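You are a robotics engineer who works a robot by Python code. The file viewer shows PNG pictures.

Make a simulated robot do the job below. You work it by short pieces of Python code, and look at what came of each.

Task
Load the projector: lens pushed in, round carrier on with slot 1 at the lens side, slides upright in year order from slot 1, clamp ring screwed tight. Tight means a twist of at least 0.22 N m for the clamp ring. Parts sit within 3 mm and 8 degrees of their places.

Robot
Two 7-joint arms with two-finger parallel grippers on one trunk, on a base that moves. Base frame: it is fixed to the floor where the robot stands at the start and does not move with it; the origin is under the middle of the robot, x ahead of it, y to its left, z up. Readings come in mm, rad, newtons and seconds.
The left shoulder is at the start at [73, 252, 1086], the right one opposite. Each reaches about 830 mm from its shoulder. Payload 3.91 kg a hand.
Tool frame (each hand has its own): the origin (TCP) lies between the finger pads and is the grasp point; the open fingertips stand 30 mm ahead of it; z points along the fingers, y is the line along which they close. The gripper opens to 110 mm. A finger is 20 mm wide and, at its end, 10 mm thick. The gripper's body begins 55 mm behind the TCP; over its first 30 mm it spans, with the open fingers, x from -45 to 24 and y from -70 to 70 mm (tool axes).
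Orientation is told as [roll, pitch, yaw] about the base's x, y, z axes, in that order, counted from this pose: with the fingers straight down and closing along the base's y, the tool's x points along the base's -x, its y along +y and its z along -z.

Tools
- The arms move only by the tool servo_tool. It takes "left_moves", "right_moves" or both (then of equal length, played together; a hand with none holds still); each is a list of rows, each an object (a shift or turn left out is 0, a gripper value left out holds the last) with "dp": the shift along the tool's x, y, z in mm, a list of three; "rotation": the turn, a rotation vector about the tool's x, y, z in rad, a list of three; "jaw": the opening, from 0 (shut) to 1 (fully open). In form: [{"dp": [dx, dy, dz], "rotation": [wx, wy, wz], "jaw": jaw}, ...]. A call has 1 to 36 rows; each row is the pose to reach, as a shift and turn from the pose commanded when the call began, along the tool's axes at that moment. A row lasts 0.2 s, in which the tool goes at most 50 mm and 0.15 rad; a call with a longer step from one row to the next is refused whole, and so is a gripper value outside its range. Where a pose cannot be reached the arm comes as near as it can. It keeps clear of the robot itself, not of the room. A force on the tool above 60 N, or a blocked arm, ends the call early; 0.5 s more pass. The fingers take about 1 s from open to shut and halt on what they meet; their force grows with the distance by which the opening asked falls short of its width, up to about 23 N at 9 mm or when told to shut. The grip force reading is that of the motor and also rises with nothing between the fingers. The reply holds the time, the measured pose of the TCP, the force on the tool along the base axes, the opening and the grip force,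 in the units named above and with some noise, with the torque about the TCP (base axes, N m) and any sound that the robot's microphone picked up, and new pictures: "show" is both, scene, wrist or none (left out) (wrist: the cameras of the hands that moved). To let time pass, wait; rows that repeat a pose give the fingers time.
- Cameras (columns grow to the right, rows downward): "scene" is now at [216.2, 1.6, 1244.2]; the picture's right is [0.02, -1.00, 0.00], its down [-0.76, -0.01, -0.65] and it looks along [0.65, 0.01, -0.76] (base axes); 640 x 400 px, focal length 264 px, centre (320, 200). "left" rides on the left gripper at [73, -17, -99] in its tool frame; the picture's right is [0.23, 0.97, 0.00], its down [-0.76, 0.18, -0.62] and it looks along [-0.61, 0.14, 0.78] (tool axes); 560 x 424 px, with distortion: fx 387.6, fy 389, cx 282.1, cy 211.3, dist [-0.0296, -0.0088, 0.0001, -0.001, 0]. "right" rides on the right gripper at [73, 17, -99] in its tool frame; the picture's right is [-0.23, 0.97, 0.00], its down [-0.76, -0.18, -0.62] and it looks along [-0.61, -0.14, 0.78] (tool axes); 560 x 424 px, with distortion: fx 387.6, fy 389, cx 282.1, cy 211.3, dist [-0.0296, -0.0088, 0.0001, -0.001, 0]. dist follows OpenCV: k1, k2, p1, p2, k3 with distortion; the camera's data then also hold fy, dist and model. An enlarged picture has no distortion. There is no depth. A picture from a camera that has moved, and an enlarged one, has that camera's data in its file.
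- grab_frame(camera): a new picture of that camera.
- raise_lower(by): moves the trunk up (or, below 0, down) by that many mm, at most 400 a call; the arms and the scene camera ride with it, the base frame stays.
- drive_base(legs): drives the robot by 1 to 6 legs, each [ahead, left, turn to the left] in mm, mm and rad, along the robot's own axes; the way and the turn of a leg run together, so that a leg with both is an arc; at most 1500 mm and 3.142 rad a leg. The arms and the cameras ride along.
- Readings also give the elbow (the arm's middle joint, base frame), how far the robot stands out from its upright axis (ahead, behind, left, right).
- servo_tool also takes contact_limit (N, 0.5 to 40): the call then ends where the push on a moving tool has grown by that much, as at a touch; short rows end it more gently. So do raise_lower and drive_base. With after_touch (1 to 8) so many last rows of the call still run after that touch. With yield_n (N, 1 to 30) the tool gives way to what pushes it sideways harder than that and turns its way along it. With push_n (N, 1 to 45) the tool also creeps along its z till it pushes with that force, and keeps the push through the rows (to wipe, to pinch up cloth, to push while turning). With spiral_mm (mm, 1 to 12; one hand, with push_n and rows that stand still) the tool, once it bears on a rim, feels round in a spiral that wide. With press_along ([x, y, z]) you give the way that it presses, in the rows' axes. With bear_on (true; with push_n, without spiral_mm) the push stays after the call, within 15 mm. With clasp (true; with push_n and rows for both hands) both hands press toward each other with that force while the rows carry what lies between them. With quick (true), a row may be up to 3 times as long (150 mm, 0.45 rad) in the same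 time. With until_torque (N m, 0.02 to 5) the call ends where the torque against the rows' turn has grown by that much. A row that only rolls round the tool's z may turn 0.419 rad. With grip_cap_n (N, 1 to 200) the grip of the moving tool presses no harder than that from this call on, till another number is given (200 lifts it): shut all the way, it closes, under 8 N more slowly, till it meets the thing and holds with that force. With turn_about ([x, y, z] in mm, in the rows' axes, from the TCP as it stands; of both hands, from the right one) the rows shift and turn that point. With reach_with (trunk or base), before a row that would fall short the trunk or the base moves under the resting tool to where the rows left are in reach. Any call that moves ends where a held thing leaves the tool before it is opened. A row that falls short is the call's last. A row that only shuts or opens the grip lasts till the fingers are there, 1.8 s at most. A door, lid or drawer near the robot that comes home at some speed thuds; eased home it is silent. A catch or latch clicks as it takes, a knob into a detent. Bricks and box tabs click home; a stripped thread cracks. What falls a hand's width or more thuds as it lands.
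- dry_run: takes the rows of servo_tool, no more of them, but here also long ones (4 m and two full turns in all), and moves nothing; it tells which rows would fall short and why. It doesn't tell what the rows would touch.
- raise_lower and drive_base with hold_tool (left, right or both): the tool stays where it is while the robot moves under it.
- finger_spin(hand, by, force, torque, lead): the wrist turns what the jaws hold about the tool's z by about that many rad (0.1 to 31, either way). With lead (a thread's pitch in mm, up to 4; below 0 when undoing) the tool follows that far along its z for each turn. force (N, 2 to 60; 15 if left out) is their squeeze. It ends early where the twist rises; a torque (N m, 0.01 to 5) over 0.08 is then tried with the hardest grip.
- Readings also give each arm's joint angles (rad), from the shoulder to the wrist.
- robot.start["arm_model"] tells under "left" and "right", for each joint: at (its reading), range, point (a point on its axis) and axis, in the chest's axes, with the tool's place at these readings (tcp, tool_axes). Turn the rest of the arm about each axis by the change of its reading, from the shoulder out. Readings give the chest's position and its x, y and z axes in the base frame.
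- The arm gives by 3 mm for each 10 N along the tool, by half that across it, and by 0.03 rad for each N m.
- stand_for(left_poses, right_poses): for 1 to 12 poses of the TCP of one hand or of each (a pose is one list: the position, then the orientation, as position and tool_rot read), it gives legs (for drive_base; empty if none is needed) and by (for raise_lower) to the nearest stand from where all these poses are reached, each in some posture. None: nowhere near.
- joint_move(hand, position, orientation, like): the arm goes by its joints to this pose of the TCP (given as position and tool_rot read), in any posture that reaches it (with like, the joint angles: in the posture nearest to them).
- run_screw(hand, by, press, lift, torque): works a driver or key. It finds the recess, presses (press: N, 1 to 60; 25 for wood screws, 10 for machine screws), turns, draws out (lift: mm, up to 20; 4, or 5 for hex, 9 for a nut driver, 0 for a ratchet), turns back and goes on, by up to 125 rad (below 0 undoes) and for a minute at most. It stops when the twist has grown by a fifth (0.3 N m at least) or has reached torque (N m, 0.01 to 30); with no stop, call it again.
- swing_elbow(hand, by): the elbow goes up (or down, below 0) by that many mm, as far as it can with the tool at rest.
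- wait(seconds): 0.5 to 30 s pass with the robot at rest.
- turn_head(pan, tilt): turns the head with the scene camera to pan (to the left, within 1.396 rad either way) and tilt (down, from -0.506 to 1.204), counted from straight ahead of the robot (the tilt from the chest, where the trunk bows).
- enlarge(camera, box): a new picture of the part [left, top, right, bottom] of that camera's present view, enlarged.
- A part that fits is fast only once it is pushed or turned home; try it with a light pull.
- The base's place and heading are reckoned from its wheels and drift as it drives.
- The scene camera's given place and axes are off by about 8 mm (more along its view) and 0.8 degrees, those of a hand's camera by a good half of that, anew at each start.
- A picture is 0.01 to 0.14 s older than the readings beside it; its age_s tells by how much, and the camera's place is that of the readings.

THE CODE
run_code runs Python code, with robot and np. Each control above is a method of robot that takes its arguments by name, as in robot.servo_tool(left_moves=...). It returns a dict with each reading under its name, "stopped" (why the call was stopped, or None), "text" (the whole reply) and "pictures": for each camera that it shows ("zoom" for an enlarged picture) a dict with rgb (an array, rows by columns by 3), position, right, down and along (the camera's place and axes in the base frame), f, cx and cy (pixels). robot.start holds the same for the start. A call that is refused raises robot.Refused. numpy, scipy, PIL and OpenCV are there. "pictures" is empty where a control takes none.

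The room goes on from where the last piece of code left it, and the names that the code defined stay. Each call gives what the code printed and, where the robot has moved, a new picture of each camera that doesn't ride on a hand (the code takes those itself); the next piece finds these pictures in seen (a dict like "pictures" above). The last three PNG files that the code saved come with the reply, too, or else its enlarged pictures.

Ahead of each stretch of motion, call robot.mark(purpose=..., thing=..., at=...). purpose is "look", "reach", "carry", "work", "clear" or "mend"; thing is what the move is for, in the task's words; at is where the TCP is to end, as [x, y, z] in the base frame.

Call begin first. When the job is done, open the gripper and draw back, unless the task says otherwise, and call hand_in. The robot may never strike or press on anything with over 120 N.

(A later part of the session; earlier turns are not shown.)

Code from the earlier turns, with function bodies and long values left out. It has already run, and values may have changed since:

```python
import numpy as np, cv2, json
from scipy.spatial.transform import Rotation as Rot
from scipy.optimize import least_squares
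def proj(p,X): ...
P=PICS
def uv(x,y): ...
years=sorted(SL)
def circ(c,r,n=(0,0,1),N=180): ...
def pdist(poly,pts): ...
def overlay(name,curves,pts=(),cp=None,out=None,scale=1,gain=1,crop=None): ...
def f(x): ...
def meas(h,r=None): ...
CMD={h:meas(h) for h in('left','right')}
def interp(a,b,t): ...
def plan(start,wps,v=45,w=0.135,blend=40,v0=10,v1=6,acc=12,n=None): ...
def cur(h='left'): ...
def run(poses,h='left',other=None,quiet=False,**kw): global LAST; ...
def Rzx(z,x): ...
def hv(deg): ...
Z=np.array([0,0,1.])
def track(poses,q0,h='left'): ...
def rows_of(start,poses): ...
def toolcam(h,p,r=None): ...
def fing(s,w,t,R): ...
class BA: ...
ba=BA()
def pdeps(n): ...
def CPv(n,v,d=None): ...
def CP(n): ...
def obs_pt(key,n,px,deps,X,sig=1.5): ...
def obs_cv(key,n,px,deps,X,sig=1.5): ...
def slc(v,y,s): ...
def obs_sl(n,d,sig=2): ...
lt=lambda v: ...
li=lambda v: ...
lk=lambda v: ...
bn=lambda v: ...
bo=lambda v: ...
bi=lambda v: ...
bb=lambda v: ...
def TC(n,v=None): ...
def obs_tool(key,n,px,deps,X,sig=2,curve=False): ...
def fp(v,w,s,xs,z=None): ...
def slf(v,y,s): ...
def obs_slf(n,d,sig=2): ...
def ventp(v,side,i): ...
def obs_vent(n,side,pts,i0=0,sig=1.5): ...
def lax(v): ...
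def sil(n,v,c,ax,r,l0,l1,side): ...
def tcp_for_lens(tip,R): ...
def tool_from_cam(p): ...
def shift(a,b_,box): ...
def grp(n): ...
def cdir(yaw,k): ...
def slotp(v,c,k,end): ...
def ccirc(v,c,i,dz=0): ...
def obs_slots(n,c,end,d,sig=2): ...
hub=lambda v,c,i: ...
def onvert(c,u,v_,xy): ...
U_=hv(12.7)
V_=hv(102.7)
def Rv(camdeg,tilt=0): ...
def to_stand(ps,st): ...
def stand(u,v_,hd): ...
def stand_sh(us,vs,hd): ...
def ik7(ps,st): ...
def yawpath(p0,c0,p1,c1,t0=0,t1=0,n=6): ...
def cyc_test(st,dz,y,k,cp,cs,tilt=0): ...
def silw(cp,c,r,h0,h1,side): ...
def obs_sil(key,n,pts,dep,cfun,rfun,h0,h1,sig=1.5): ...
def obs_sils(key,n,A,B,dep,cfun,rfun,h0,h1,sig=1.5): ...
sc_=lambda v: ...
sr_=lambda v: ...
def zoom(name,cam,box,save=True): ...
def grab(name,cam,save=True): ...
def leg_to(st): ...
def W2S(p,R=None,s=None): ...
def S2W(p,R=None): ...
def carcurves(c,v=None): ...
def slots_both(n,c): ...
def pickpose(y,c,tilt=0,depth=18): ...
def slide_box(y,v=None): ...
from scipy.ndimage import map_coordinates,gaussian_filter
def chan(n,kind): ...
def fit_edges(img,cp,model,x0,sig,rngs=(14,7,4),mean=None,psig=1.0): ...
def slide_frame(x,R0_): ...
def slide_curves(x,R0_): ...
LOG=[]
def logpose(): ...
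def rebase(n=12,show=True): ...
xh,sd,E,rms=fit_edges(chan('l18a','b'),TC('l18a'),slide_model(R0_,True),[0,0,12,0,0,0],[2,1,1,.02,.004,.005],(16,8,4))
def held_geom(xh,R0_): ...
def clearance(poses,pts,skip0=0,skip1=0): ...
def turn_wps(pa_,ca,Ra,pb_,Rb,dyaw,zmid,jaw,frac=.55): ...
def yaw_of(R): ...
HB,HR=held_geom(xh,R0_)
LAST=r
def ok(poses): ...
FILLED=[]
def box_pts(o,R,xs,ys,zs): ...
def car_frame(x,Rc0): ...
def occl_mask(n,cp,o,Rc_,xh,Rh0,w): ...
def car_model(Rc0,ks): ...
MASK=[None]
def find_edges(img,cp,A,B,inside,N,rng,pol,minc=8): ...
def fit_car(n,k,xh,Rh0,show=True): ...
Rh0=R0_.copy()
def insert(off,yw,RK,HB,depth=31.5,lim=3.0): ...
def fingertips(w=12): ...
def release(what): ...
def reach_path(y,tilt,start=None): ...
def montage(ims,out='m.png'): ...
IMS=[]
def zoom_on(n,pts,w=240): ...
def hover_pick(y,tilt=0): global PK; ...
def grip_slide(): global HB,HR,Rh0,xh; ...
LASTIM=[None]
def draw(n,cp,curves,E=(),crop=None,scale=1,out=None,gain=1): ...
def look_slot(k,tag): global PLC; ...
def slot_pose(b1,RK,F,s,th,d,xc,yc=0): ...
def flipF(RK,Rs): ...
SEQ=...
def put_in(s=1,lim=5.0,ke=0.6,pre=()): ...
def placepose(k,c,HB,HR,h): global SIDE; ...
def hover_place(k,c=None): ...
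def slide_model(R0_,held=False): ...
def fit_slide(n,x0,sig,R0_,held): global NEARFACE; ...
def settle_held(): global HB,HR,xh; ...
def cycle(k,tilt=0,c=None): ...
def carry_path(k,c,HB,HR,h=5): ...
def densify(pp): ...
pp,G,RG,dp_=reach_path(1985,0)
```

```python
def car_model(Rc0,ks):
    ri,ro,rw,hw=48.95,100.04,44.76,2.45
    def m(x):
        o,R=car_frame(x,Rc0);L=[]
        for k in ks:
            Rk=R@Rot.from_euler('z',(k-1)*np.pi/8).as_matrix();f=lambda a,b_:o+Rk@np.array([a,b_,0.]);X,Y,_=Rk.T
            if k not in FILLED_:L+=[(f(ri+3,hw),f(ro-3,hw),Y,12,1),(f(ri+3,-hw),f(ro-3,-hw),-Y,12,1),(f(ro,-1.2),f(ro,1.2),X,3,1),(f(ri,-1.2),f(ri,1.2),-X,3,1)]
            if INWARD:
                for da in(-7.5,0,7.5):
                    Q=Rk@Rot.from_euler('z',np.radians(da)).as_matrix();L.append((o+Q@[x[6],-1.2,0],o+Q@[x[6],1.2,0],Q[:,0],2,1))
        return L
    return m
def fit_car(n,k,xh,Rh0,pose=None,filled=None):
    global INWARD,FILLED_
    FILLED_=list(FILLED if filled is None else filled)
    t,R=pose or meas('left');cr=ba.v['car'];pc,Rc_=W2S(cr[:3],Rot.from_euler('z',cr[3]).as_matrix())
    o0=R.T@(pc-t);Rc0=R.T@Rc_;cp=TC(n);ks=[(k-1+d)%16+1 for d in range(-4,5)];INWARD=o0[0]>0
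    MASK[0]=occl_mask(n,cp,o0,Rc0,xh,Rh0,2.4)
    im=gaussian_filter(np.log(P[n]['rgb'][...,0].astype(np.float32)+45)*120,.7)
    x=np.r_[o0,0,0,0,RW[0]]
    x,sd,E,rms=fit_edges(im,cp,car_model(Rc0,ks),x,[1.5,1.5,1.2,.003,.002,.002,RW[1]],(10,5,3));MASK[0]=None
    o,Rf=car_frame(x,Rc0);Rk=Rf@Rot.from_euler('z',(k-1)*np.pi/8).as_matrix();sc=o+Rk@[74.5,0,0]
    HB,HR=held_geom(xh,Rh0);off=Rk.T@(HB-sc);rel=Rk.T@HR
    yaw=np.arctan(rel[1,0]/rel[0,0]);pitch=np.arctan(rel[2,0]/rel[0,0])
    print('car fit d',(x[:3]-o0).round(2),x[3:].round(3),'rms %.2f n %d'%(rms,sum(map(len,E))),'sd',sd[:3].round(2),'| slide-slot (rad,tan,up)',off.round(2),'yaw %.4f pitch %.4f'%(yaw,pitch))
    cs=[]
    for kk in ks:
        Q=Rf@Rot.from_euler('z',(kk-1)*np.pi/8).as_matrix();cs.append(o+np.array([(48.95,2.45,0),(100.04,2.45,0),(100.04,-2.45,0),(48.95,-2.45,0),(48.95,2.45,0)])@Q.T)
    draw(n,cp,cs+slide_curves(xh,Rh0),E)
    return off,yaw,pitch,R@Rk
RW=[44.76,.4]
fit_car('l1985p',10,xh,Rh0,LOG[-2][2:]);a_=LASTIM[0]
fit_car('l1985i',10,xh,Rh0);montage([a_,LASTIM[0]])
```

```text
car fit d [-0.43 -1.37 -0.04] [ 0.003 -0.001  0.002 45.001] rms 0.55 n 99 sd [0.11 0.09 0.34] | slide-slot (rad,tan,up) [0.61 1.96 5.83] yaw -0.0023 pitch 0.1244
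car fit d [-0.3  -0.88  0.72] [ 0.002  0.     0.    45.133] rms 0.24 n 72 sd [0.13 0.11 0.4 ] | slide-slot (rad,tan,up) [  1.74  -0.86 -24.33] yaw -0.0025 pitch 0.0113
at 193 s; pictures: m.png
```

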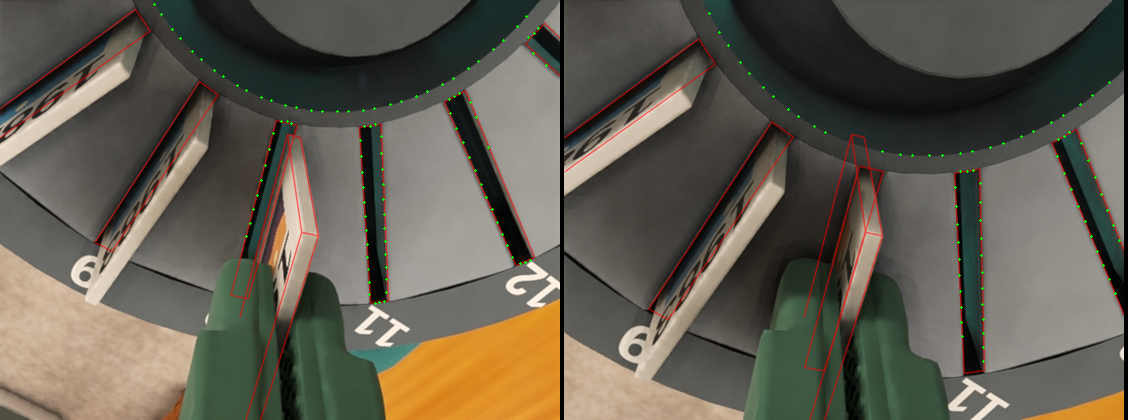

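```python
RW=[45.05,.1]
cycle(11,22,61.7)
```

```text
1988 rows 20 cmd err [ 1.6 -0.9 -1.1] elbow [615.8, 111.0, 1120.2] q [1.777, 0.693, -1.347, 1.07, -1.742, 1.194, -0.024]
slide fit [-4.45  1.35 42.95] [ 0.001  0.    -0.   ] exp [-5.7  1.3 40.9] rms 0.34 [12, 14, 4, 4] cam dx -2
grip w 2.2 g 22.8 F [1.7, -0.2, 0.8]
slide fit [ 6.26  0.08 15.6 ] [-0.005 -0.001 -0.   ] exp [ 5.8  0.  15.6] rms 0.17 [12, 6, 4] cam dx -3
slot 11 rows 26 cmd err [-0.   1.1  0.8] elbow [485.5, 506.1, 1179.5] q [1.908, 2.059, -1.464, 1.45, -1.798, 1.578, 1.433] w 2.2
car fit d [-1.1   1.23 -0.87] [-0.    0.    0.   45.05] rms 0.32 n 70 sd [0.23 0.13 0.3 ] | slide-slot (rad,tan,up) [0.86 1.69 7.83] yaw -0.0032 pitch -0.1228
servo e [0.89 0.46 0.82] -> [-0.48  0.01 -2.37] F [1.8, 2.0, 0.6] M [0.05, -0.01, -0.03]
car fit d [-2.03  0.88  1.32] [ 0.     0.001  0.    45.05 ] rms 0.39 n 46 sd [0.23 0.15 0.31] | slide-slot (rad,tan,up) [ -0.74  -0.52 -25.77] yaw -0.0015 pitch 0.0011
at 208 s; pictures: scene, m.png
```

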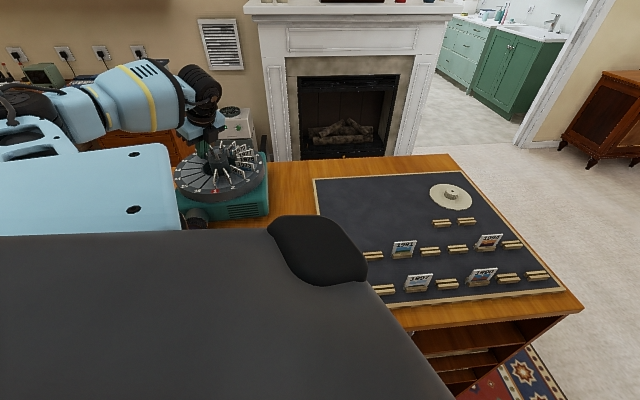

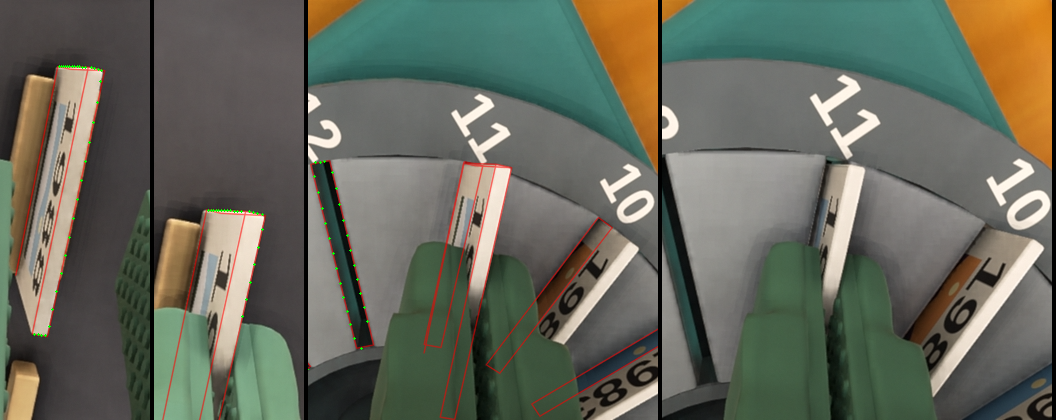

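```python
cycle(12)
```

```text
1990 rows 22 cmd err [-0.7  0.3  0.9] elbow [601.4, 71.1, 1131.1] q [1.847, 0.574, -1.473, 1.435, -1.682, 1.583, 0.471]
slide fit [ 1.47 -0.67 42.4 ] [ 0.004  0.001 -0.003] exp [ 0.7 -0.6 40.9] rms 0.19 [14, 14, 4, 4] cam dx 51
grip w 2.1 g 22.3 F [-0.9, 0.8, 0.5]
slide fit [-0.59  0.17 11.76] [ 0.001 -0.     0.001] exp [ 0.  0. 12.] rms 0.11 [14, 5, 4] cam dx 52
slot 12 rows 25 cmd err [ 1.6 -0.7  0.2] elbow [475.5, 511.2, 1211.5] q [1.721, 2.098, -1.421, 1.412, -1.552, 1.545, -1.372] w 2.1
car fit d [ 0.9  -1.57 -0.08] [ 0.    -0.002 -0.    45.038] rms 0.46 n 98 sd [0.11 0.1  0.35] | slide-slot (rad,tan,up) [ 1.35 -0.24  7.62] yaw 0.0027 pitch 0.1157
servo e [-0.88 -1.78  0.16] -> [0.85 0.38 0.59] F [0.6, -0.5, -0.5] M [-0.02, 0.03, -0.02]
car fit d [ 0.02 -0.43  0.47] [ 0.002  0.     0.    45.107] rms 0.31 n 73 sd [0.14 0.1  0.38] | slide-slot (rad,tan,up) [  0.36  -0.1  -24.51] yaw 0.0016 pitch 0.0034
at 223 s; pictures: scene, m.png
```

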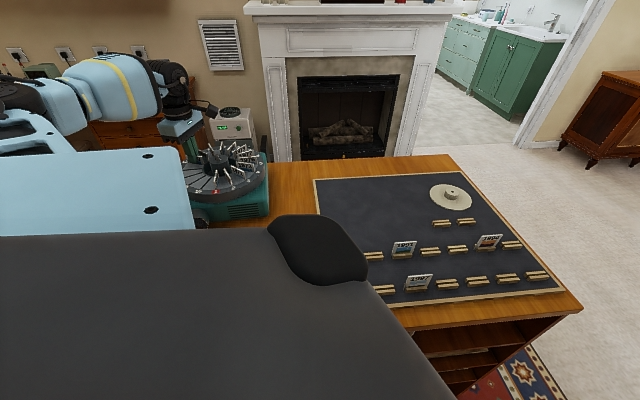

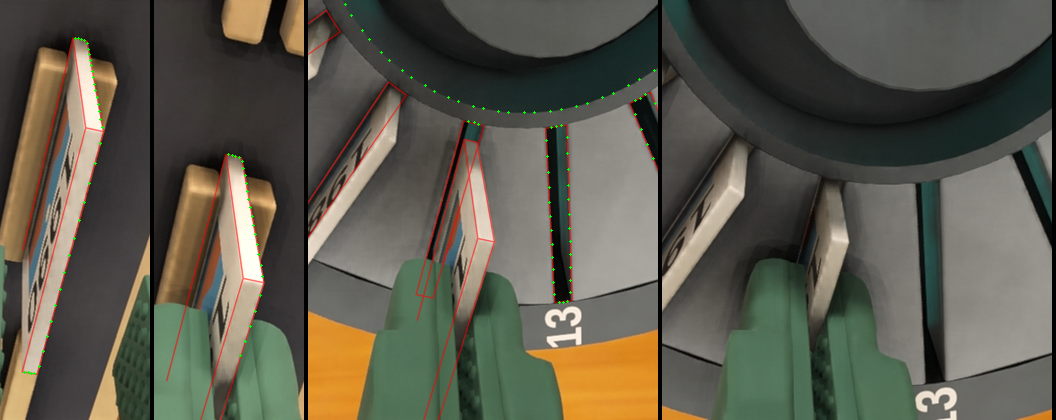

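```python
pp,G,RG,dp_=reach_path(1991,0);print(clearance(densify(pp),fingertips(),15,10))
cycle(13)
```

```text
24.9
1991 rows 18 cmd err [-3.8  0.4 -1.8] elbow [633.8, 223.1, 1119.0] q [1.663, 1.033, -1.297, 1.859, -1.721, 1.621, 0.422]
slide fit [ 0.37 -1.7  40.6 ] [ 0.004  0.002 -0.002] exp [ 1.4 -3.6 38.2] rms 0.29 [14, 14, 4, 4] cam dx 50
grip w 2.1 g 22.7 F [-0.7, 0.0, 0.2]
slide fit [-0.07 -0.06 12.2 ] [-0.004 -0.001  0.   ] exp [ 0.  0. 12.] rms 0.12 [14, 5, 4] cam dx 52
slot 13 rows 21 cmd err [ 0.4  0.8 -1.5] elbow [462.5, 518.8, 1217.5] q [1.691, 2.154, -1.431, 1.497, -1.508, 1.555, -0.955] w 2.1
car fit d [ 0.48 -0.   -0.08] [ 0.001 -0.002 -0.001 45.029] rms 0.48 n 94 sd [0.12 0.11 0.38] | slide-slot (rad,tan,up) [ 2.28 -0.56  5.86] yaw 0.0006 pitch 0.1178
servo e [ 0.46 -0.5  -1.52] -> [0.2  0.99 0.79] F [-0.1, 0.1, 0.2] M [0.03, -0.03, 0.01]
car fit d [ 0.26  0.81 -0.24] [ 0.002  0.     0.    45.13 ] rms 0.35 n 75 sd [0.14 0.1  0.38] | slide-slot (rad,tan,up) [ -0.16   0.36 -24.27] yaw -0.0001 pitch 0.0028
at 236 s; pictures: scene, m.png
```

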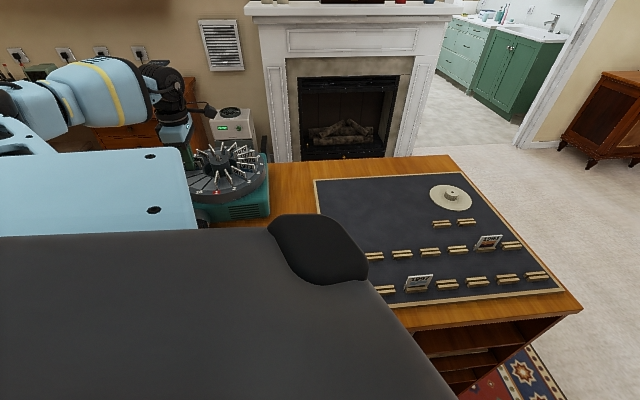

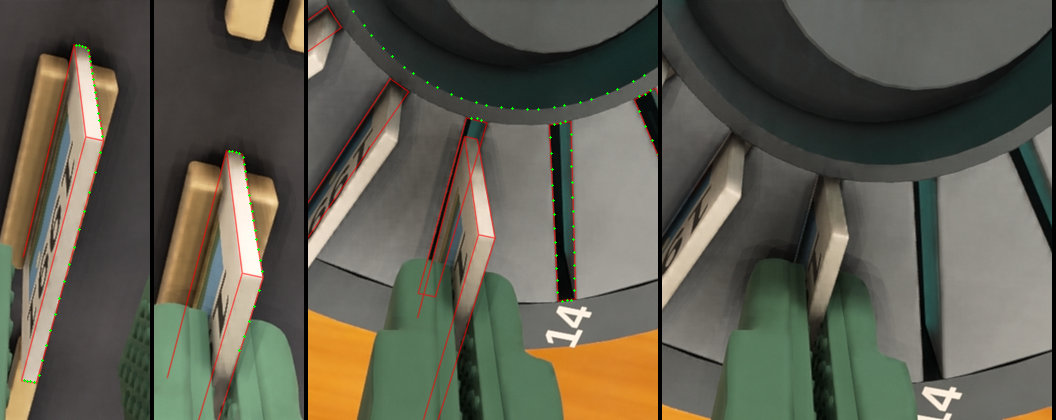

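```python
pp,G,RG,dp_=reach_path(1994,9);print(clearance(densify(pp),fingertips(),15,10))
cycle(14,9)
```

```text
27.2
1994 rows 21 cmd err [ 0.   0.6 -0.5] elbow [588.8, 59.1, 1112.1] q [1.761, 0.511, -1.264, 1.063, -1.852, 1.492, 0.129]
slide fit [-1.06  1.08 42.98] [ 0.003  0.    -0.005] exp [-1.1 -0.  40.8] rms 0.14 [14, 14, 4, 4] cam dx 29
grip w 2.2 g 23.3 F [-0.5, -0.7, 0.8]
slide fit [ 2.02 -0.09 14.64] [-0.001  0.001 -0.   ] exp [ 2.4 -0.  14.7] rms 0.13 [14, 5, 4] cam dx 29
slot 14 rows 25 cmd err [ 0.3 -0.5 -0.4] elbow [424.1, 536.7, 1198.8] q [1.861, 2.265, -1.471, 1.616, -1.478, 1.55, -0.564] w 2.2
car fit d [0.98 1.21 0.57] [-0.    -0.    -0.001 45.067] rms 0.43 n 93 sd [0.14 0.11 0.45] | slide-slot (rad,tan,up) [ 1.65 -1.24  7.66] yaw -0.0038 pitch 0.1200
servo e [-0.67 -0.05 -0.37] -> [-0.29 -1.03 -0.34] F [-0.4, 0.4, -0.5] M [-0.01, 0.07, 0.01]
car fit d [0.24 0.59 1.61] [ 0.001  0.     0.    45.094] rms 0.24 n 76 sd [0.15 0.11 0.42] | slide-slot (rad,tan,up) [ -0.51  -0.45 -24.72] yaw -0.0005 pitch 0.0018
at 251 s; pictures: scene, m.png
```

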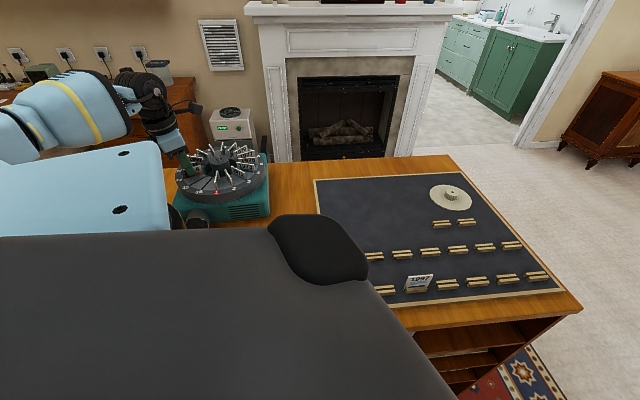

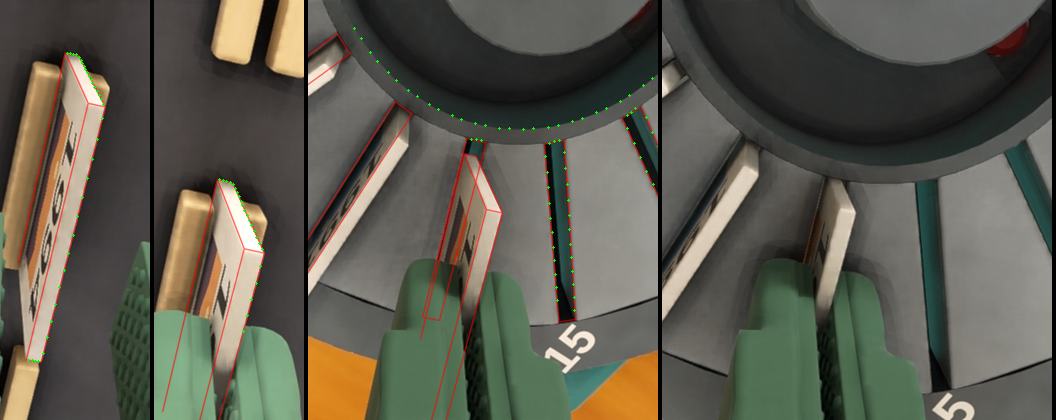

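```python
pp,G,RG,dp_=reach_path(1997,0);print(clearance(densify(pp),fingertips(),15,10))
cycle(15)
```

```text
39.5
1997 rows 18 cmd err [ 0.8 -0.4  1.8] elbow [633.7, 192.2, 1117.1] q [1.73, 0.927, -1.382, 2.007, -1.712, 1.623, 0.684]
slide fit [-0.65  1.41 42.8 ] [ 0.001  0.    -0.005] exp [-0.4  0.7 41.8] rms 0.11 [14, 14, 4, 4] cam dx 52
grip w 2.1 g 23.3 F [-0.6, 0.0, 1.2]
slide fit [-0.22  0.09 11.94] [ 0.004 -0.001  0.001] exp [ 0.  0. 12.] rms 0.12 [14, 5, 4] cam dx 52
slot 15 rows 21 cmd err [-0.6 -2.1 -0. ] elbow [440.6, 526.1, 1227.1] q [1.688, 2.217, -1.424, 1.665, -1.412, 1.592, -0.068] w 2.1
car fit d [ 0.54  2.15 -0.71] [ 0.    -0.001 -0.001 45.066] rms 0.41 n 62 sd [0.19 0.13 0.57] | slide-slot (rad,tan,up) [ 1.51 -0.07  6.79] yaw 0.0010 pitch 0.1205
t 263.6 stop stopped in row 6 (left hand): the force on the tool changed by as much as was asked; the commanded pose now lies on the row's line, as far along as the tool got pos [712.7, 439.3, 1002.0] rot [-0.001, -0.107, 2.66] F [-2.4, 0.8, 0.3] M [0.11, 0.14, 0.02] w 2.1 g 23.2 
  q [1.691, 2.224, -1.447, 1.677, -1.414, 1.555, -0.065] elbow [439.3, 528.3, 1225.2] cmd err [0. 0. 0.]
  >> left joints allow a turn about the tool's z of: [2.967, -3.142] | stopped in row 6 (left hand): the force on the tool changed by as much as was asked; the commanded pose now lies on the row's line, as far along as the tool got
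servo e [-0.43  2.08 -0.03] -> [ 2.11  0.15 -0.28] F [-2.4, 0.8, 0.3] M [0.11, 0.14, 0.02]
car fit d [-0.57  0.46  0.98] [ 0.002 -0.001  0.    45.072] rms 0.33 n 59 sd [0.2  0.15 0.63] | slide-slot (rad,tan,up) [0.09 0.84 0.21] yaw 0.0007 pitch 0.1053
at 264 s; pictures: scene, m.png
```

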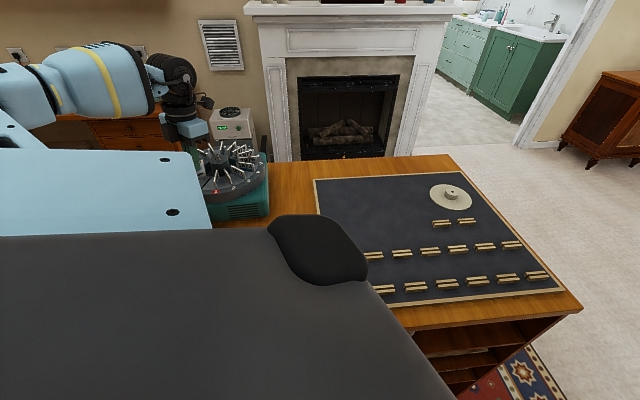

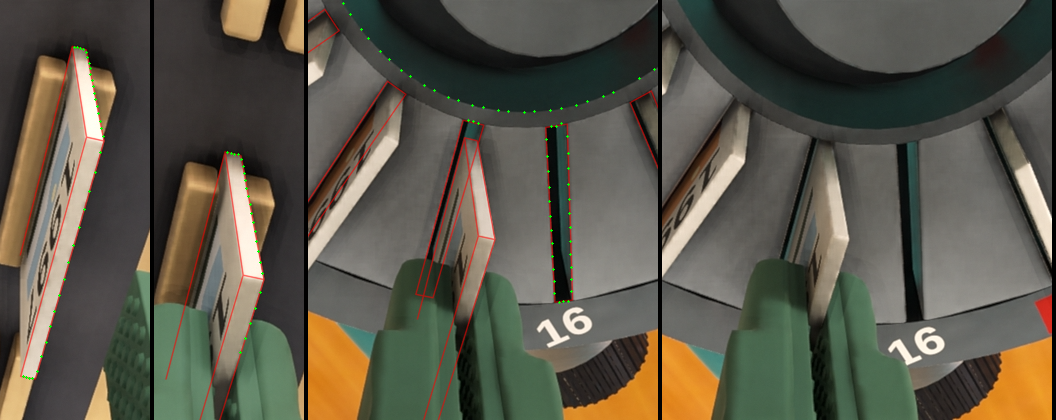

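```python
SEQ0=list(SEQ);SEQ=[(5,4,.5),(3,6.5,.4),(1,10,.1),(0,14.5,0),(0,19,0),(0,23,0),(0,25.6,0)]
IMS.clear()
try:put_in(SIDE,ke=0.5)
finally:SEQ=SEQ0;montage(IMS)
```

```text
t 265.7 stop stopped in row 7 (left hand): the force on the tool changed by as much as was asked; the commanded pose now lies on the row's line, as far along as the tool got pos [708.2, 443.1, 979.2] rot [0.001, 0.003, 2.662] F [-2.7, 1.6, -0.6] M [0.09, 0.21, 0.0] w 2.1 g 22.9 
  q [1.745, 2.292, -1.539, 1.747, -1.443, 1.4, -0.07] elbow [414.8, 535.3, 1216.8] cmd err [0. 0. 0.]
  >> left joints allow a turn about the tool's z of: [2.793, -3.142] | stopped in row 7 (left hand): the force on the tool changed by as much as was asked; the commanded pose now lies on the row's line, as far along as the tool got
servo e [ 2.11  0.15 -0.28] -> [ 0.09 -0.23 -0.11] F [-2.7, 1.6, -0.6] M [0.09, 0.21, 0.0]
car fit d [0.24 0.81 0.32] [ 0.001 -0.     0.    45.143] rms 0.27 n 53 sd [0.2  0.12 0.55] | slide-slot (rad,tan,up) [ -0.05  -0.58 -23.55] yaw 0.0038 pitch -0.0044
at 266 s; pictures: scene, m.png
```

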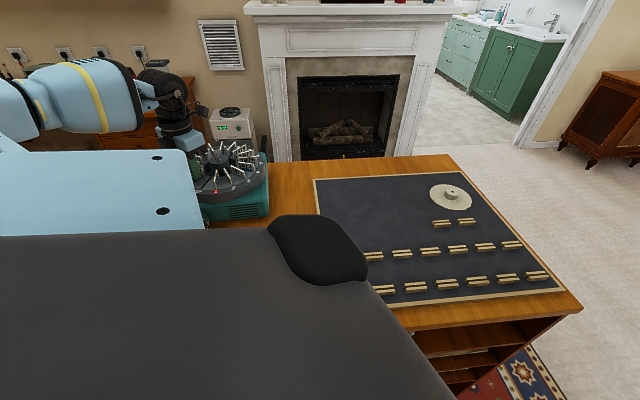

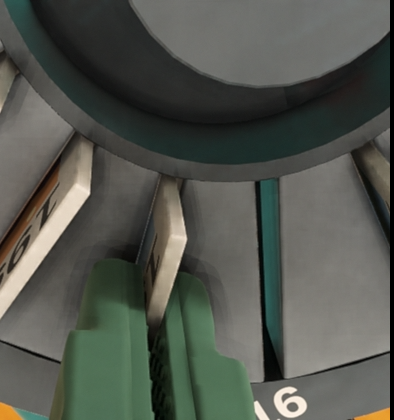

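```python
IMS.clear()
try:
    pp,G,RG,dp_=reach_path(1999,0);ok(pp+[(G,RG,0.2)]);print(clearance(densify(pp),fingertips(),15,10))
    release('slide 1997');FILLED.append(15)
    hover_pick(1999,0);grip_slide();settle_held();hover_place(16)
finally:montage(IMS)
zoom('l1999z','left',[265,50,365,125],False)
t,R=meas('left');k,off,yw,RK=PLC;Rk=R.T@RK;sc=HB-Rk@off
draw('l1999z',TC('l1999z'),[sc+np.array([(-25.55,2.45,0),(25.55,2.45,0),(25.55,-2.45,0),(-25.55,-2.45,0),(-25.55,2.45,0)])@Rk.T]+slide_curves(xh,Rh0),out='d2.png');
```

```text
38.8
1999 rows 14 cmd err [ 1.2 -1.8  0.5] elbow [614.1, 358.3, 1149.7] q [1.491, 1.443, -1.194, 2.278, -1.702, 1.525, 0.452]
slide fit [-2.72  1.5  42.66] [ 0.003 -0.    -0.004] exp [-2.4  1.3 40.5] rms 0.15 [14, 14, 4, 4] cam dx 52
grip w 2.2 g 22.4 F [-1.2, -0.6, -0.3]
slide fit [ 1.15  0.02 12.17] [-0.002 -0.     0.   ] exp [ 0.  0. 12.] rms 0.12 [14, 5, 4] cam dx 50
slot 16 rows 17 cmd err [-0.   0.1  1.1] elbow [436.9, 528.5, 1225.0] q [1.705, 2.229, -1.419, 1.733, -1.374, 1.571, 0.374] w 2.2
car fit d [-1.06  0.88 -0.08] [ 0.     0.     0.    45.128] rms 0.25 n 32 sd [0.22 0.16 0.72] | slide-slot (rad,tan,up) [-0.55 -0.54  8.34] yaw -0.0038 pitch 0.1085
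at 275 s; pictures: scene, m.png, d2.png
```

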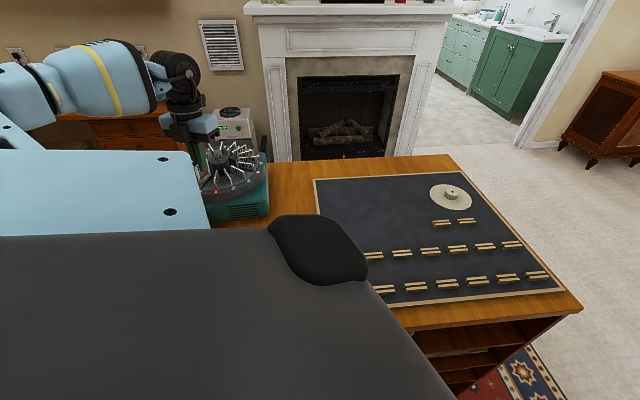

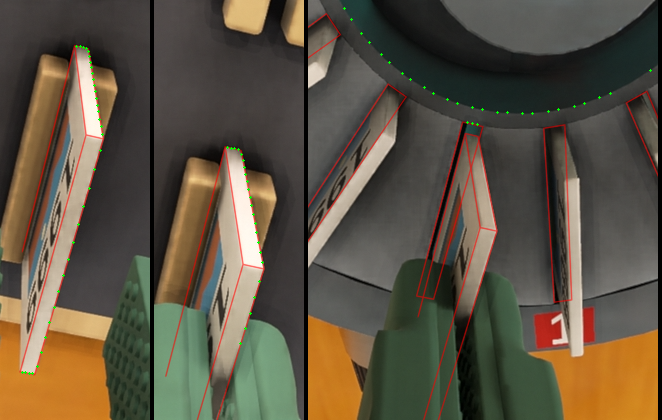

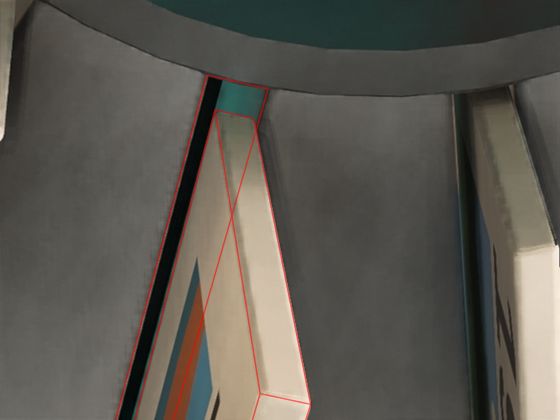

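```python
SEQ=[(7,-2,-1.5),(7,.5,-1.5),(7,2.3,-1.2),(6.5,3.2,.4),(5,4.3,.55),(3,6.5,.45),(1,10,.1),(0,14.5,-.2),(0,19,-.2),(0,23,-.2),(0,25.4,-.2)]
IMS.clear()
try:put_in(SIDE,lim=5.5)
finally:montage(IMS)
grab('s20','scene',False);zoom('s20a','scene',[410,170,490,220])
```

```text
servo e [-0.81  0.34  0.99] -> [0.04 0.12 0.82] F [0.0, -0.4, -0.2] M [0.06, 0.01, 0.02]
car fit d [-1.68  1.11  0.58] [-0.    -0.    -0.    45.035] rms 0.14 n 27 sd [0.23 0.14 0.63] | slide-slot (rad,tan,up) [ -0.06  -0.25 -24.18] yaw 0.0043 pitch -0.0086
at 277 s; pictures: scene, m.png, s20a.png
```

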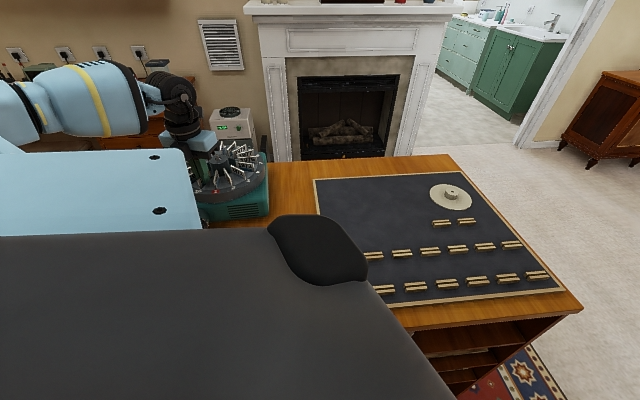

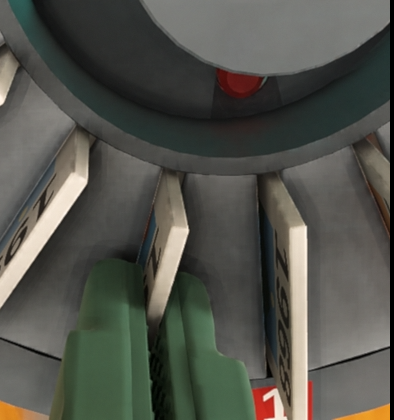

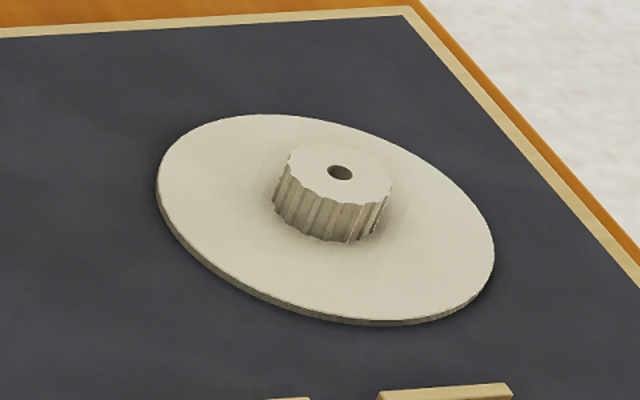

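```python
ba.add('ring',[841,-249,852.5,58,18,18,4.3],[30,30,.7,5,3,5,1])
rg=lambda v,i,dz=0:circ(v['ring'][:3]+Z*dz,v['ring'][i])
obs_cv('rd','s20a',[(157,180),(185,133),(260,114),(360,132),(450,185),(494,250),(470,303),(380,320),(270,296),(190,243)],['ring'],lambda v:rg(v,3),2)
obs_pt('rh','s20a',(340,172),['ring'],lambda v:v['ring'][:3]+Z*v['ring'][5],1.5)
obs_cv('rk','s20a',[(287,165),(392,185),(300,184),(345,203),(375,202)],['ring'],lambda v:rg(v,4,v['ring'][5]),2.5)
obs_cv('rkb','s20a',[(272,200),(290,225),(335,242),(365,238)],['ring'],lambda v:rg(v,4),2.5)
obs_cv('rhole','s20a',[(327,170),(353,175),(339,165),(341,180)],['ring'],lambda v:rg(v,6,v['ring'][5]),1.5)
obs_cv('rd','s1b',[(93,165),(130,108),(245,81),(370,105),(450,155),(485,215),(350,296),(200,270),(120,218)],['ring'],lambda v:rg(v,3),2)
obs_pt('rh','s1b',(305,128),['ring'],lambda v:v['ring'][:3]+Z*v['ring'][5],1.5)
car_keep=ba.v['car'].copy()
ba.solve();ba.show('ring','car','spin','st:2');v=ba.v;ba.v['car'][3]=car_keep[3]
a_=cv2.resize(P['sp2']['rgb'][25:105,150:230],None,fx=5,fy=5,interpolation=cv2.INTER_CUBIC);b_=cv2.resize(P['l16a']['rgb'][240:320,233:313],None,fx=5,fy=5,interpolation=cv2.INTER_CUBIC)
montage([a_,b_])
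for n,o in(('sp2',(150,25)),('l16a',(233,240))):print((proj(CP(n),[v['spin'][:3]+Z*h for h in(55,60,65)])-o)*5)
```

```text
rms 0.62 n 888
ring [ 842.483 -248.84   852.498   57.846   17.574   18.805    4.406] +- [1.85 1.18 0.7  0.27 0.38 0.34 0.3 ]
car [776.039 405.018 941.063   3.429] +- [0.66 0.59 0.84 0.  ]
spin [776.093 404.797 912.836   8.008  52.07   67.495   4.   ] +- [0.68 0.58 0.79 0.08 0.73 0.51 1.  ]
st:2 [-0.0934  0.2577 -0.0051] +- [0.5882 1.0605 0.0013]
[[200.319 246.752]
 [166.095 180.396]
 [131.42  113.167]]
[[198.431 167.764]
 [201.944 227.146]
 [205.673 290.186]]
at 277 s; pictures: m.png
```

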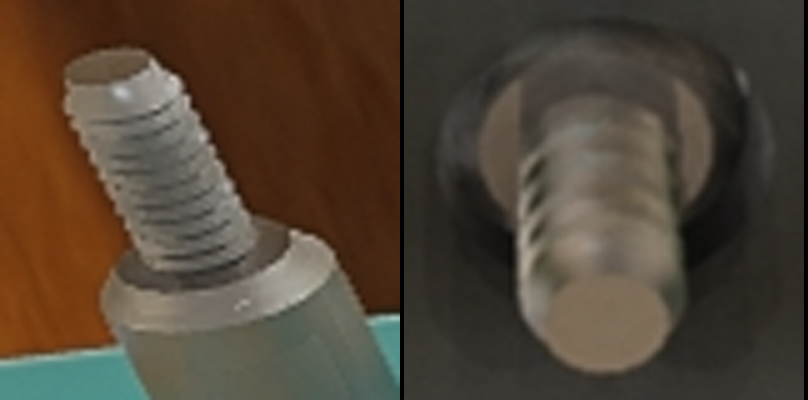

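```python
release('slide 1999');FILLED.append(16);rebase(8,False)
p0,Rc=CMD['left'];D=8*U_-160*V_
rgv=ba.v['ring'];CR=-20
G,RG=W2S(rgv[:3]+Z*32,Rv(CR));H=G+Z*50-D
pp=plan(cur(),[(p0+Z*66,Rc,0.115,26,30),(p0+(H-p0)*.45*np.array([1,1,0])+Z*66,RG,0.4,110),(H,RG,0.55)],w=0.145,v=48,v0=5,v1=8)
ok(pp);cl=clearance(densify(pp),fingertips(30),15,0);print(len(pp),cl);assert cl>10
robot.mark(purpose='reach',thing='clamp ring',at=[float(a) for a in G])
r=run(pp);logpose();assert not r['stopped']
grab('s21','scene',False)
x0,y0,h0=LAST['robot x, y, heading'];lg=leg_to(np.array([x0+D[0],y0+D[1],h0]));print(lg,uv(x0+D[0],y0+D[1]))
before=meas('left')
r=robot.drive_base(legs=[lg]);LAST=r;print(r['stopped'],r['robot x, y, heading'],r['left_position'],r['text'].split('\n')[-1])
# carry the chain of commands along with the base
x1,y1,h1=r['robot x, y, heading'];Q=Rot.from_euler('z',h1-h0).as_matrix();mv=lambda p:Q@(p-[x0,y0,0])+[x1,y1,0]
CMD['left']=(mv(CMD['left'][0]),Q@CMD['left'][1]);CMD['right']=meas('right')
for l in LOG:l[0],l[1],l[2],l[3]=mv(l[0]),Q@l[1],mv(l[2]),Q@l[3]
STAND=3;ba.add('st:3',ba.v['st:2'],[5,5,.01]);print(meas('left')[0]-CMD['left'][0])
zoom('l22a','left',[120,0,460,255]);grab('s22','scene',False)
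rv_=ba.v;overlay('l22a',[rg(rv_,3),rg(rv_,4,rv_['ring'][5]),rg(rv_,6,rv_['ring'][5])])
```

```text
16 46.8
t 281.8 stop None pos [803.6, -91.3, 939.2] rot [0.004, 0.004, 2.793] F [-0.1, -0.8, 0.0] M [0.05, -0.01, 0.03] w 60.1 g 0.1 
  q [1.712, 0.85, -1.18, 1.004, -1.819, 1.627, 0.726] elbow [630.7, 162.8, 1116.3] cmd err [ 2.7 -0.9  4.7]
  >> left joints allow a turn about the tool's z of: [3.665, -2.269]
[151.17917719407592, -52.99864510458917, 0.0] [ 98.668 -53.083]
None [108.7, -30.1, -0.961] [845.9, -245.8, 939.2] head pan, tilt: [1.098, 0.721]
[ 1.218 -1.202  4.702]
at 284 s; pictures: scene, l22a.png, ov_l22a.png
```

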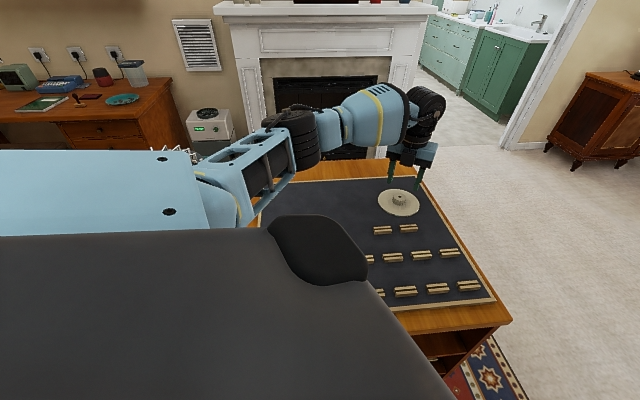

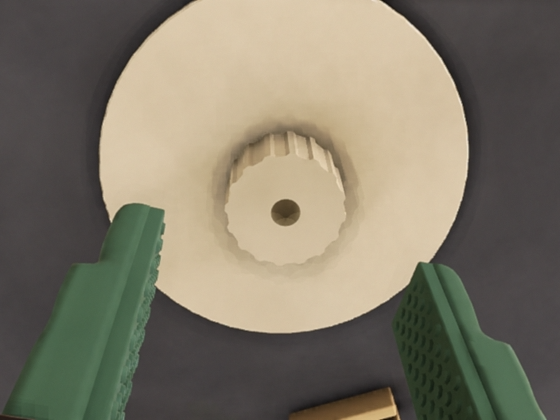

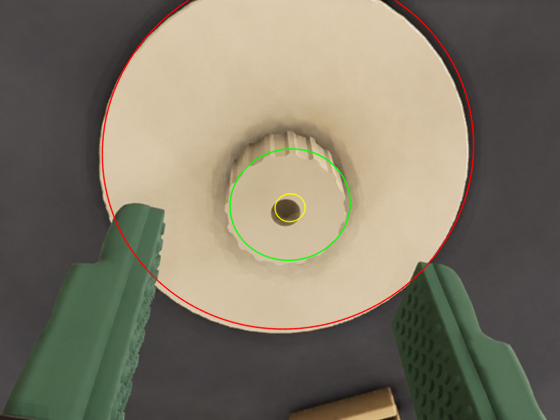

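```python
obs_cv('rd','l22a',[(99,160),(115,85),(185,3),(385,3),(445,70),(468,160),(450,228),(360,315),(280,333),(200,316)],['ring'],lambda v:rg(v,3),1.5)
obs_pt('rh','l22a',(285.5,212.5),['ring'],lambda v:v['ring'][:3]+Z*v['ring'][5],1)
obs_cv('rhole','l22a',[(271,212),(300,212),(285,199),(285,226)],['ring'],lambda v:rg(v,6,v['ring'][5]),1)
obs_cv('rk','l22a',[(226,208),(346,208),(288,154),(285,264)],['ring'],lambda v:rg(v,4,v['ring'][5]),2)
ba.solve();ba.v['car'][3]=car_keep[3];ba.show('ring','st:3');v=ba.v
cw,ct=CP('l22a'),TC('l22a');Rw_=np.array([cw['right'],cw['down'],cw['along']]);Rt_=np.array([ct['right'],ct['down'],ct['along']])
xr=ct['position']+Rt_.T@(Rw_@(v['ring'][:3]-cw['position']));print('disc top centre in tool',xr)
t,R=meas('left');rebase(4)
tgt=CMD['left'][0]+R@xr+Z*32+0.5*(t-CMD['left'][0]);print(tgt,W2S(v['ring'][:3]+Z*32))
pp=plan(cur(),[(tgt+Z*25,RG,0.52,8),(tgt,RG,0.42)],v=16,v0=6,v1=4);ok(pp)
r=run(pp+[(tgt,RG,0)],contact_limit=8);logpose()
zoom('l23a','left',[100,0,500,300])
```

```text
rms 0.62 n 908
ring [ 842.277 -248.706  852.609   57.852   17.581   18.796    4.314] +- [1.7  1.13 0.64 0.25 0.24 0.3  0.14]
st:3 [ 1.1762 -0.354  -0.0059] +- [2.3517 4.2175 0.0051]
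disc top centre in tool [-3.797  1.673 86.669]
rebase [ 0.6 -0.1  2. ] [-0.006 -0.006 -0.   ] res [[0.8, -0.4, 0.2], [-2.1, 0.5, -0.4]]
[ 841.724 -246.208  884.306] [ 842.553 -243.382  884.609]
t 286.9 stop None pos [843.5, -245.7, 885.7] rot [-0.003, 0.002, 2.799] F [-0.4, 0.2, 0.0] M [0.03, -0.05, 0.0] w 35.2 g 22.5 
  q [1.627, 0.824, -1.194, 0.963, -1.831, 1.531, 0.716] elbow [668.3, 6.2, 1095.7] cmd err [1.8 0.5 1.4]
  >> left joints allow a turn about the tool's z of: [3.665, -2.269]
at 287 s; pictures: scene, l23a.png
```

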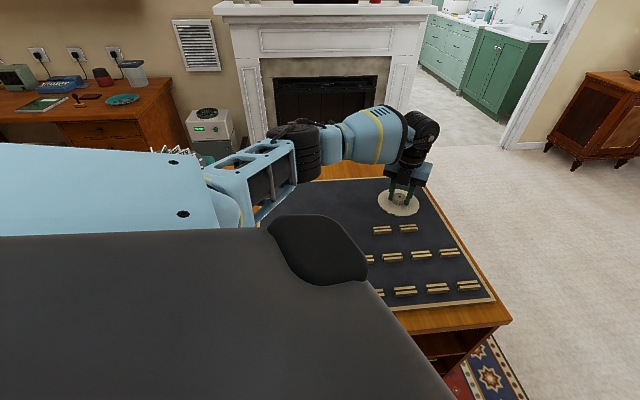

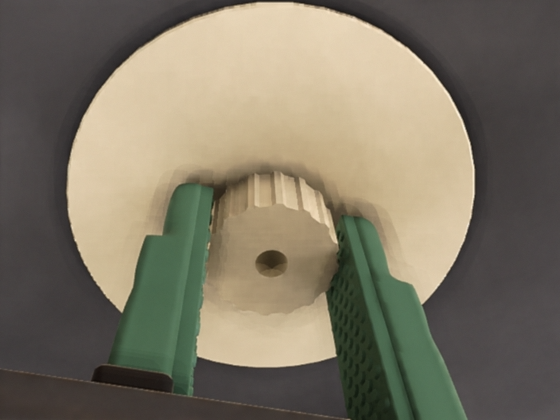

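```python
def fit_ringT(n,disc,hole,tilt=0.004):
    cp=TC(n);rv=ba.v['ring']
    def f(x):
        ax=np.array([x[3],x[4],1.])
        return np.r_[pdist(proj(cp,circ(x[:3],rv[3],ax)),disc),(proj(cp,x[:3]-ax*rv[5])[0]-hole)/.7,x[3:]/tilt]
    s=least_squares(f,[0,0,33,0,0]);print('ring in tool',s.x,np.std(s.fun).round(2));return s.x
RT=fit_ringT('l23a',[(67,185),(90,100),(170,20),(275,2),(390,36),(450,102),(474,190),(450,272),(270,367),(95,278)],(271,263.5))
RB=RT[:3]+np.array([0,0,3.])
tipw=v['spin'][:3]+Z*v['spin'][5];tipS=W2S(tipw)
CS=-20;RS=W2S(Z,Rv(CS))[1]
q=dict(P['l17']);
for back,up in((95,22),(100,30),(110,22)):
    T=tipS+Z*up-RS@RB-V_*back;ct=TC('l17');print(back,up,T,proj(ct,[RS.T@(tipS-T),RS.T@(W2S(v['car'][:3]+Z*25.5)-T)]).round())
```

```text
ring in tool [-0.622 -0.374 32.203 -0.002  0.008] 2.13
95 22 [ 793.866  316.483 1037.466] [[112. 190.]
 [121. 175.]]
100 30 [ 794.965  311.605 1045.466] [[109. 184.]
 [117. 169.]]
110 22 [ 797.164  301.85  1037.466] [[ 87. 198.]
 [ 97. 183.]]
at 287 s; pictures: none, as the robot has not moved
```

```python
def fit_ringT(n,hole,x0=(0,0,32.2,0,0)):
    cp=TC(n);rv=ba.v['ring']
    def model(x):
        c=circ(x[:3],rv[3],(x[3],x[4],1),72);return [(c[i]*.6+c[i+1]*.4,c[i]*.4+c[i+1]*.6,(x[:3]-c[i])/58,2,1) for i in range(72)]
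    MASK[0]=np.zeros(P[n]['rgb'].shape[:2],np.uint8)
    for s in(1,-1):cv2.fillConvexPoly(MASK[0],cv2.convexHull(proj(cp,box_pts(np.zeros(3),np.eye(3),(-14,14),(s*16,s*36),(-50,31))).astype(np.int32)),1)
    x,sd,E,rms=fit_edges(chan(n,'g'),cp,model,x0,[2,2,2,.004,.004],(8,4,3));MASK[0]=None
    print('ring in tool',x,sd,round(rms,2),'hole pred',proj(cp,x[:3]-np.array([x[3],x[4],1])*rv[5]),hole);return x
RT=fit_ringT('l23a',(271,263.5));RB=RT[:3]+np.array([0,0,3.])
T=tipS+Z*20-RS@RB-V_*88;p0,Rc=CMD['left']
pp=plan(cur(),[(p0+Z*60,Rc,0,40,30),(p0+(T-p0)*np.array([.55,.55,0])+Z*(T[2]-p0[2]),RS,0,130),(T,RS,0)],v=45,v0=5,v1=5,acc=10);ok(pp)
cl=clearance(densify(pp),[RB+58*hv(a) for a in range(0,360,30)],15,0);print(len(pp),cl);assert cl>12
robot.mark(purpose='carry',thing='clamp ring',at=[float(a) for a in tipS-RS@RB])
r=run(pp);logpose()
grab('l24','left');zoom('l24a','left',[70,135,200,232]);zoom('l24b','left',[100,0,500,300],False)
```

```text
ring in tool [-0.805 -0.034 32.201 -0.005  0.002] [0.042 0.048 0.104 0.002 0.002] 0.41 hole pred [[271.693 263.562]] (271, 263.5)
18 33.3
t 291.0 stop None pos [792.0, 323.9, 1035.2] rot [0.0, -0.005, 2.795] F [0.3, -0.8, -1.2] M [0.04, 0.0, 0.0] w 35.4 g 22.5 
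  q [1.672, 2.206, -1.363, 1.471, -1.386, 1.55, -0.105] elbow [486.5, 367.4, 1229.1] cmd err [-0.6  0.3 -0.3]
  >> left joints allow a turn about the tool's z of: [2.793, -3.142]
at 291 s; pictures: scene, l24.png, l24a.png
```

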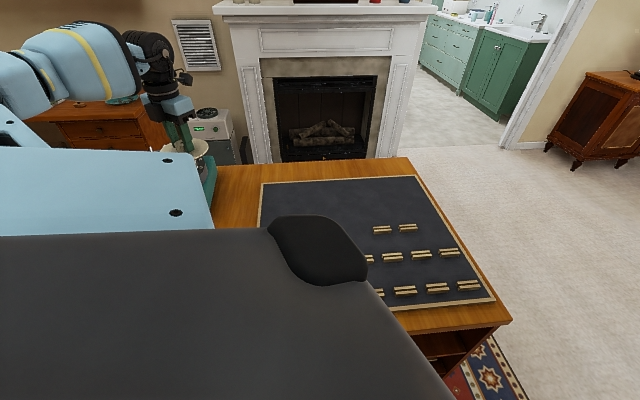

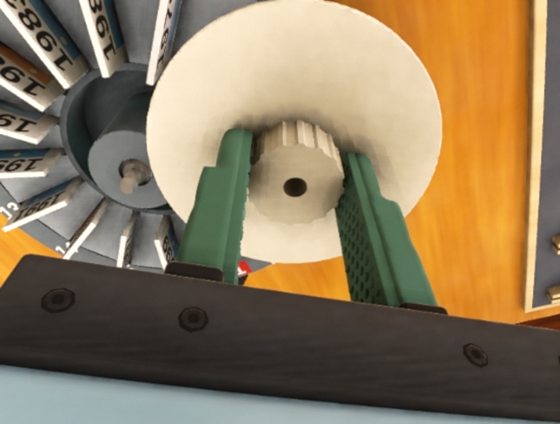

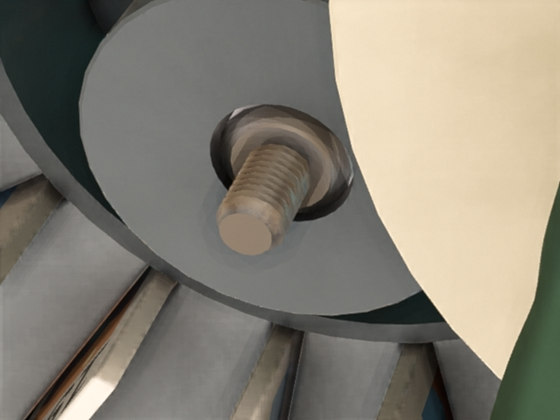

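```python
obs_pt('spintip','l24a',(245,233),['spin'],lambda v:sc_(v)+Z*v['spin'][5],1.5)
obs_cv('chub','l24a',[(80,110),(100,50),(150,2),(100,190),(170,270),(270,311),(350,315),(415,294)],['car','carD'],lambda v:hub(v,'car',4),3)
obs_cv('cbore','l24a',[(210,150),(230,112),(270,104),(330,135),(354,182),(335,213),(300,221)],['car','carD'],lambda v:hub(v,'car',6),3)
ba.solve();ba.v['car'][3]=car_keep[3];ba.show('st:3','spin');v=ba.v
cw,ct=CP('l24a'),TC('l24a');Rw_=np.array([cw['right'],cw['down'],cw['along']]);Rt_=np.array([ct['right'],ct['down'],ct['along']])
tipT=ct['position']+Rt_.T@(Rw_@(v['spin'][:3]+Z*v['spin'][5]-cw['position']))
RT=fit_ringT('l24b',None);RB=RT[:3]+np.array([0,0,3.])
t,R=meas('left');rebase(5);e=t-CMD['left'][0]
tipS=t+R@tipT-0.6*e;print('tip in tool',tipT,'tip',tipS,'model',W2S(v['spin'][:3]+Z*v['spin'][5]),'e',e)
TH=tipS+Z*3.5-RS@RB
pp=plan(cur(),[(TH+Z*14,RS,0,12),(TH,RS,0,0,8)],v=25,v0=6,v1=2,acc=8);ok(pp)
r=run(pp);logpose()
grab('l25','left')
q=CP('l25');v=ba.v
def slide_in_car(k,v=None):
    cr=(v or ba.v)['car'];d=cdir(cr[3],k);return np.array([cr[:3]+d*49.5+Z*24,cr[:3]+d*99.5+Z*24])
overlay('l25',[ccirc(v,'car',0)]+[slide_in_car(k) for k in range(1,17)],scale=1.5)
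```

```text
rms 0.62 n 925
st:3 [ 0.8823 -1.7988 -0.0046] +- [1.1957 2.3661 0.0027]
spin [776.061 404.783 912.955   8.008  52.09   67.703   4.   ] +- [0.62 0.55 0.71 0.08 0.73 0.49 1.  ]
ring in tool [-0.693 -0.103 32.179 -0.007  0.003] [0.042 0.049 0.105 0.002 0.002] 0.43 hole pred [[271.505 263.15 ]] None
rebase [0.5 0.1 0.3] [-0.001 -0.     0.001] res [[-1.0, -0.4, -1.0], [0.9, -0.2, 0.4]]
tip in tool [-47.672 -72.931  55.233] tip [772.188 408.666 980.453] model [773.28  410.182 980.658] e [-0.85   0.193 -0.412]
t 292.7 stop None pos [773.3, 408.7, 1019.5] rot [0.0, -0.003, 2.795] F [-0.1, 0.4, -0.9] M [0.02, 0.01, -0.04] w 35.4 g 22.4 
  q [1.728, 2.267, -1.48, 1.306, -1.393, 1.52, -0.344] elbow [466.1, 379.9, 1221.1] cmd err [0.5 0.4 0.4]
  >> left joints allow a turn about the tool's z of: [2.618, -4.538]
at 293 s; pictures: scene, l25.png, ov_l25.png
```

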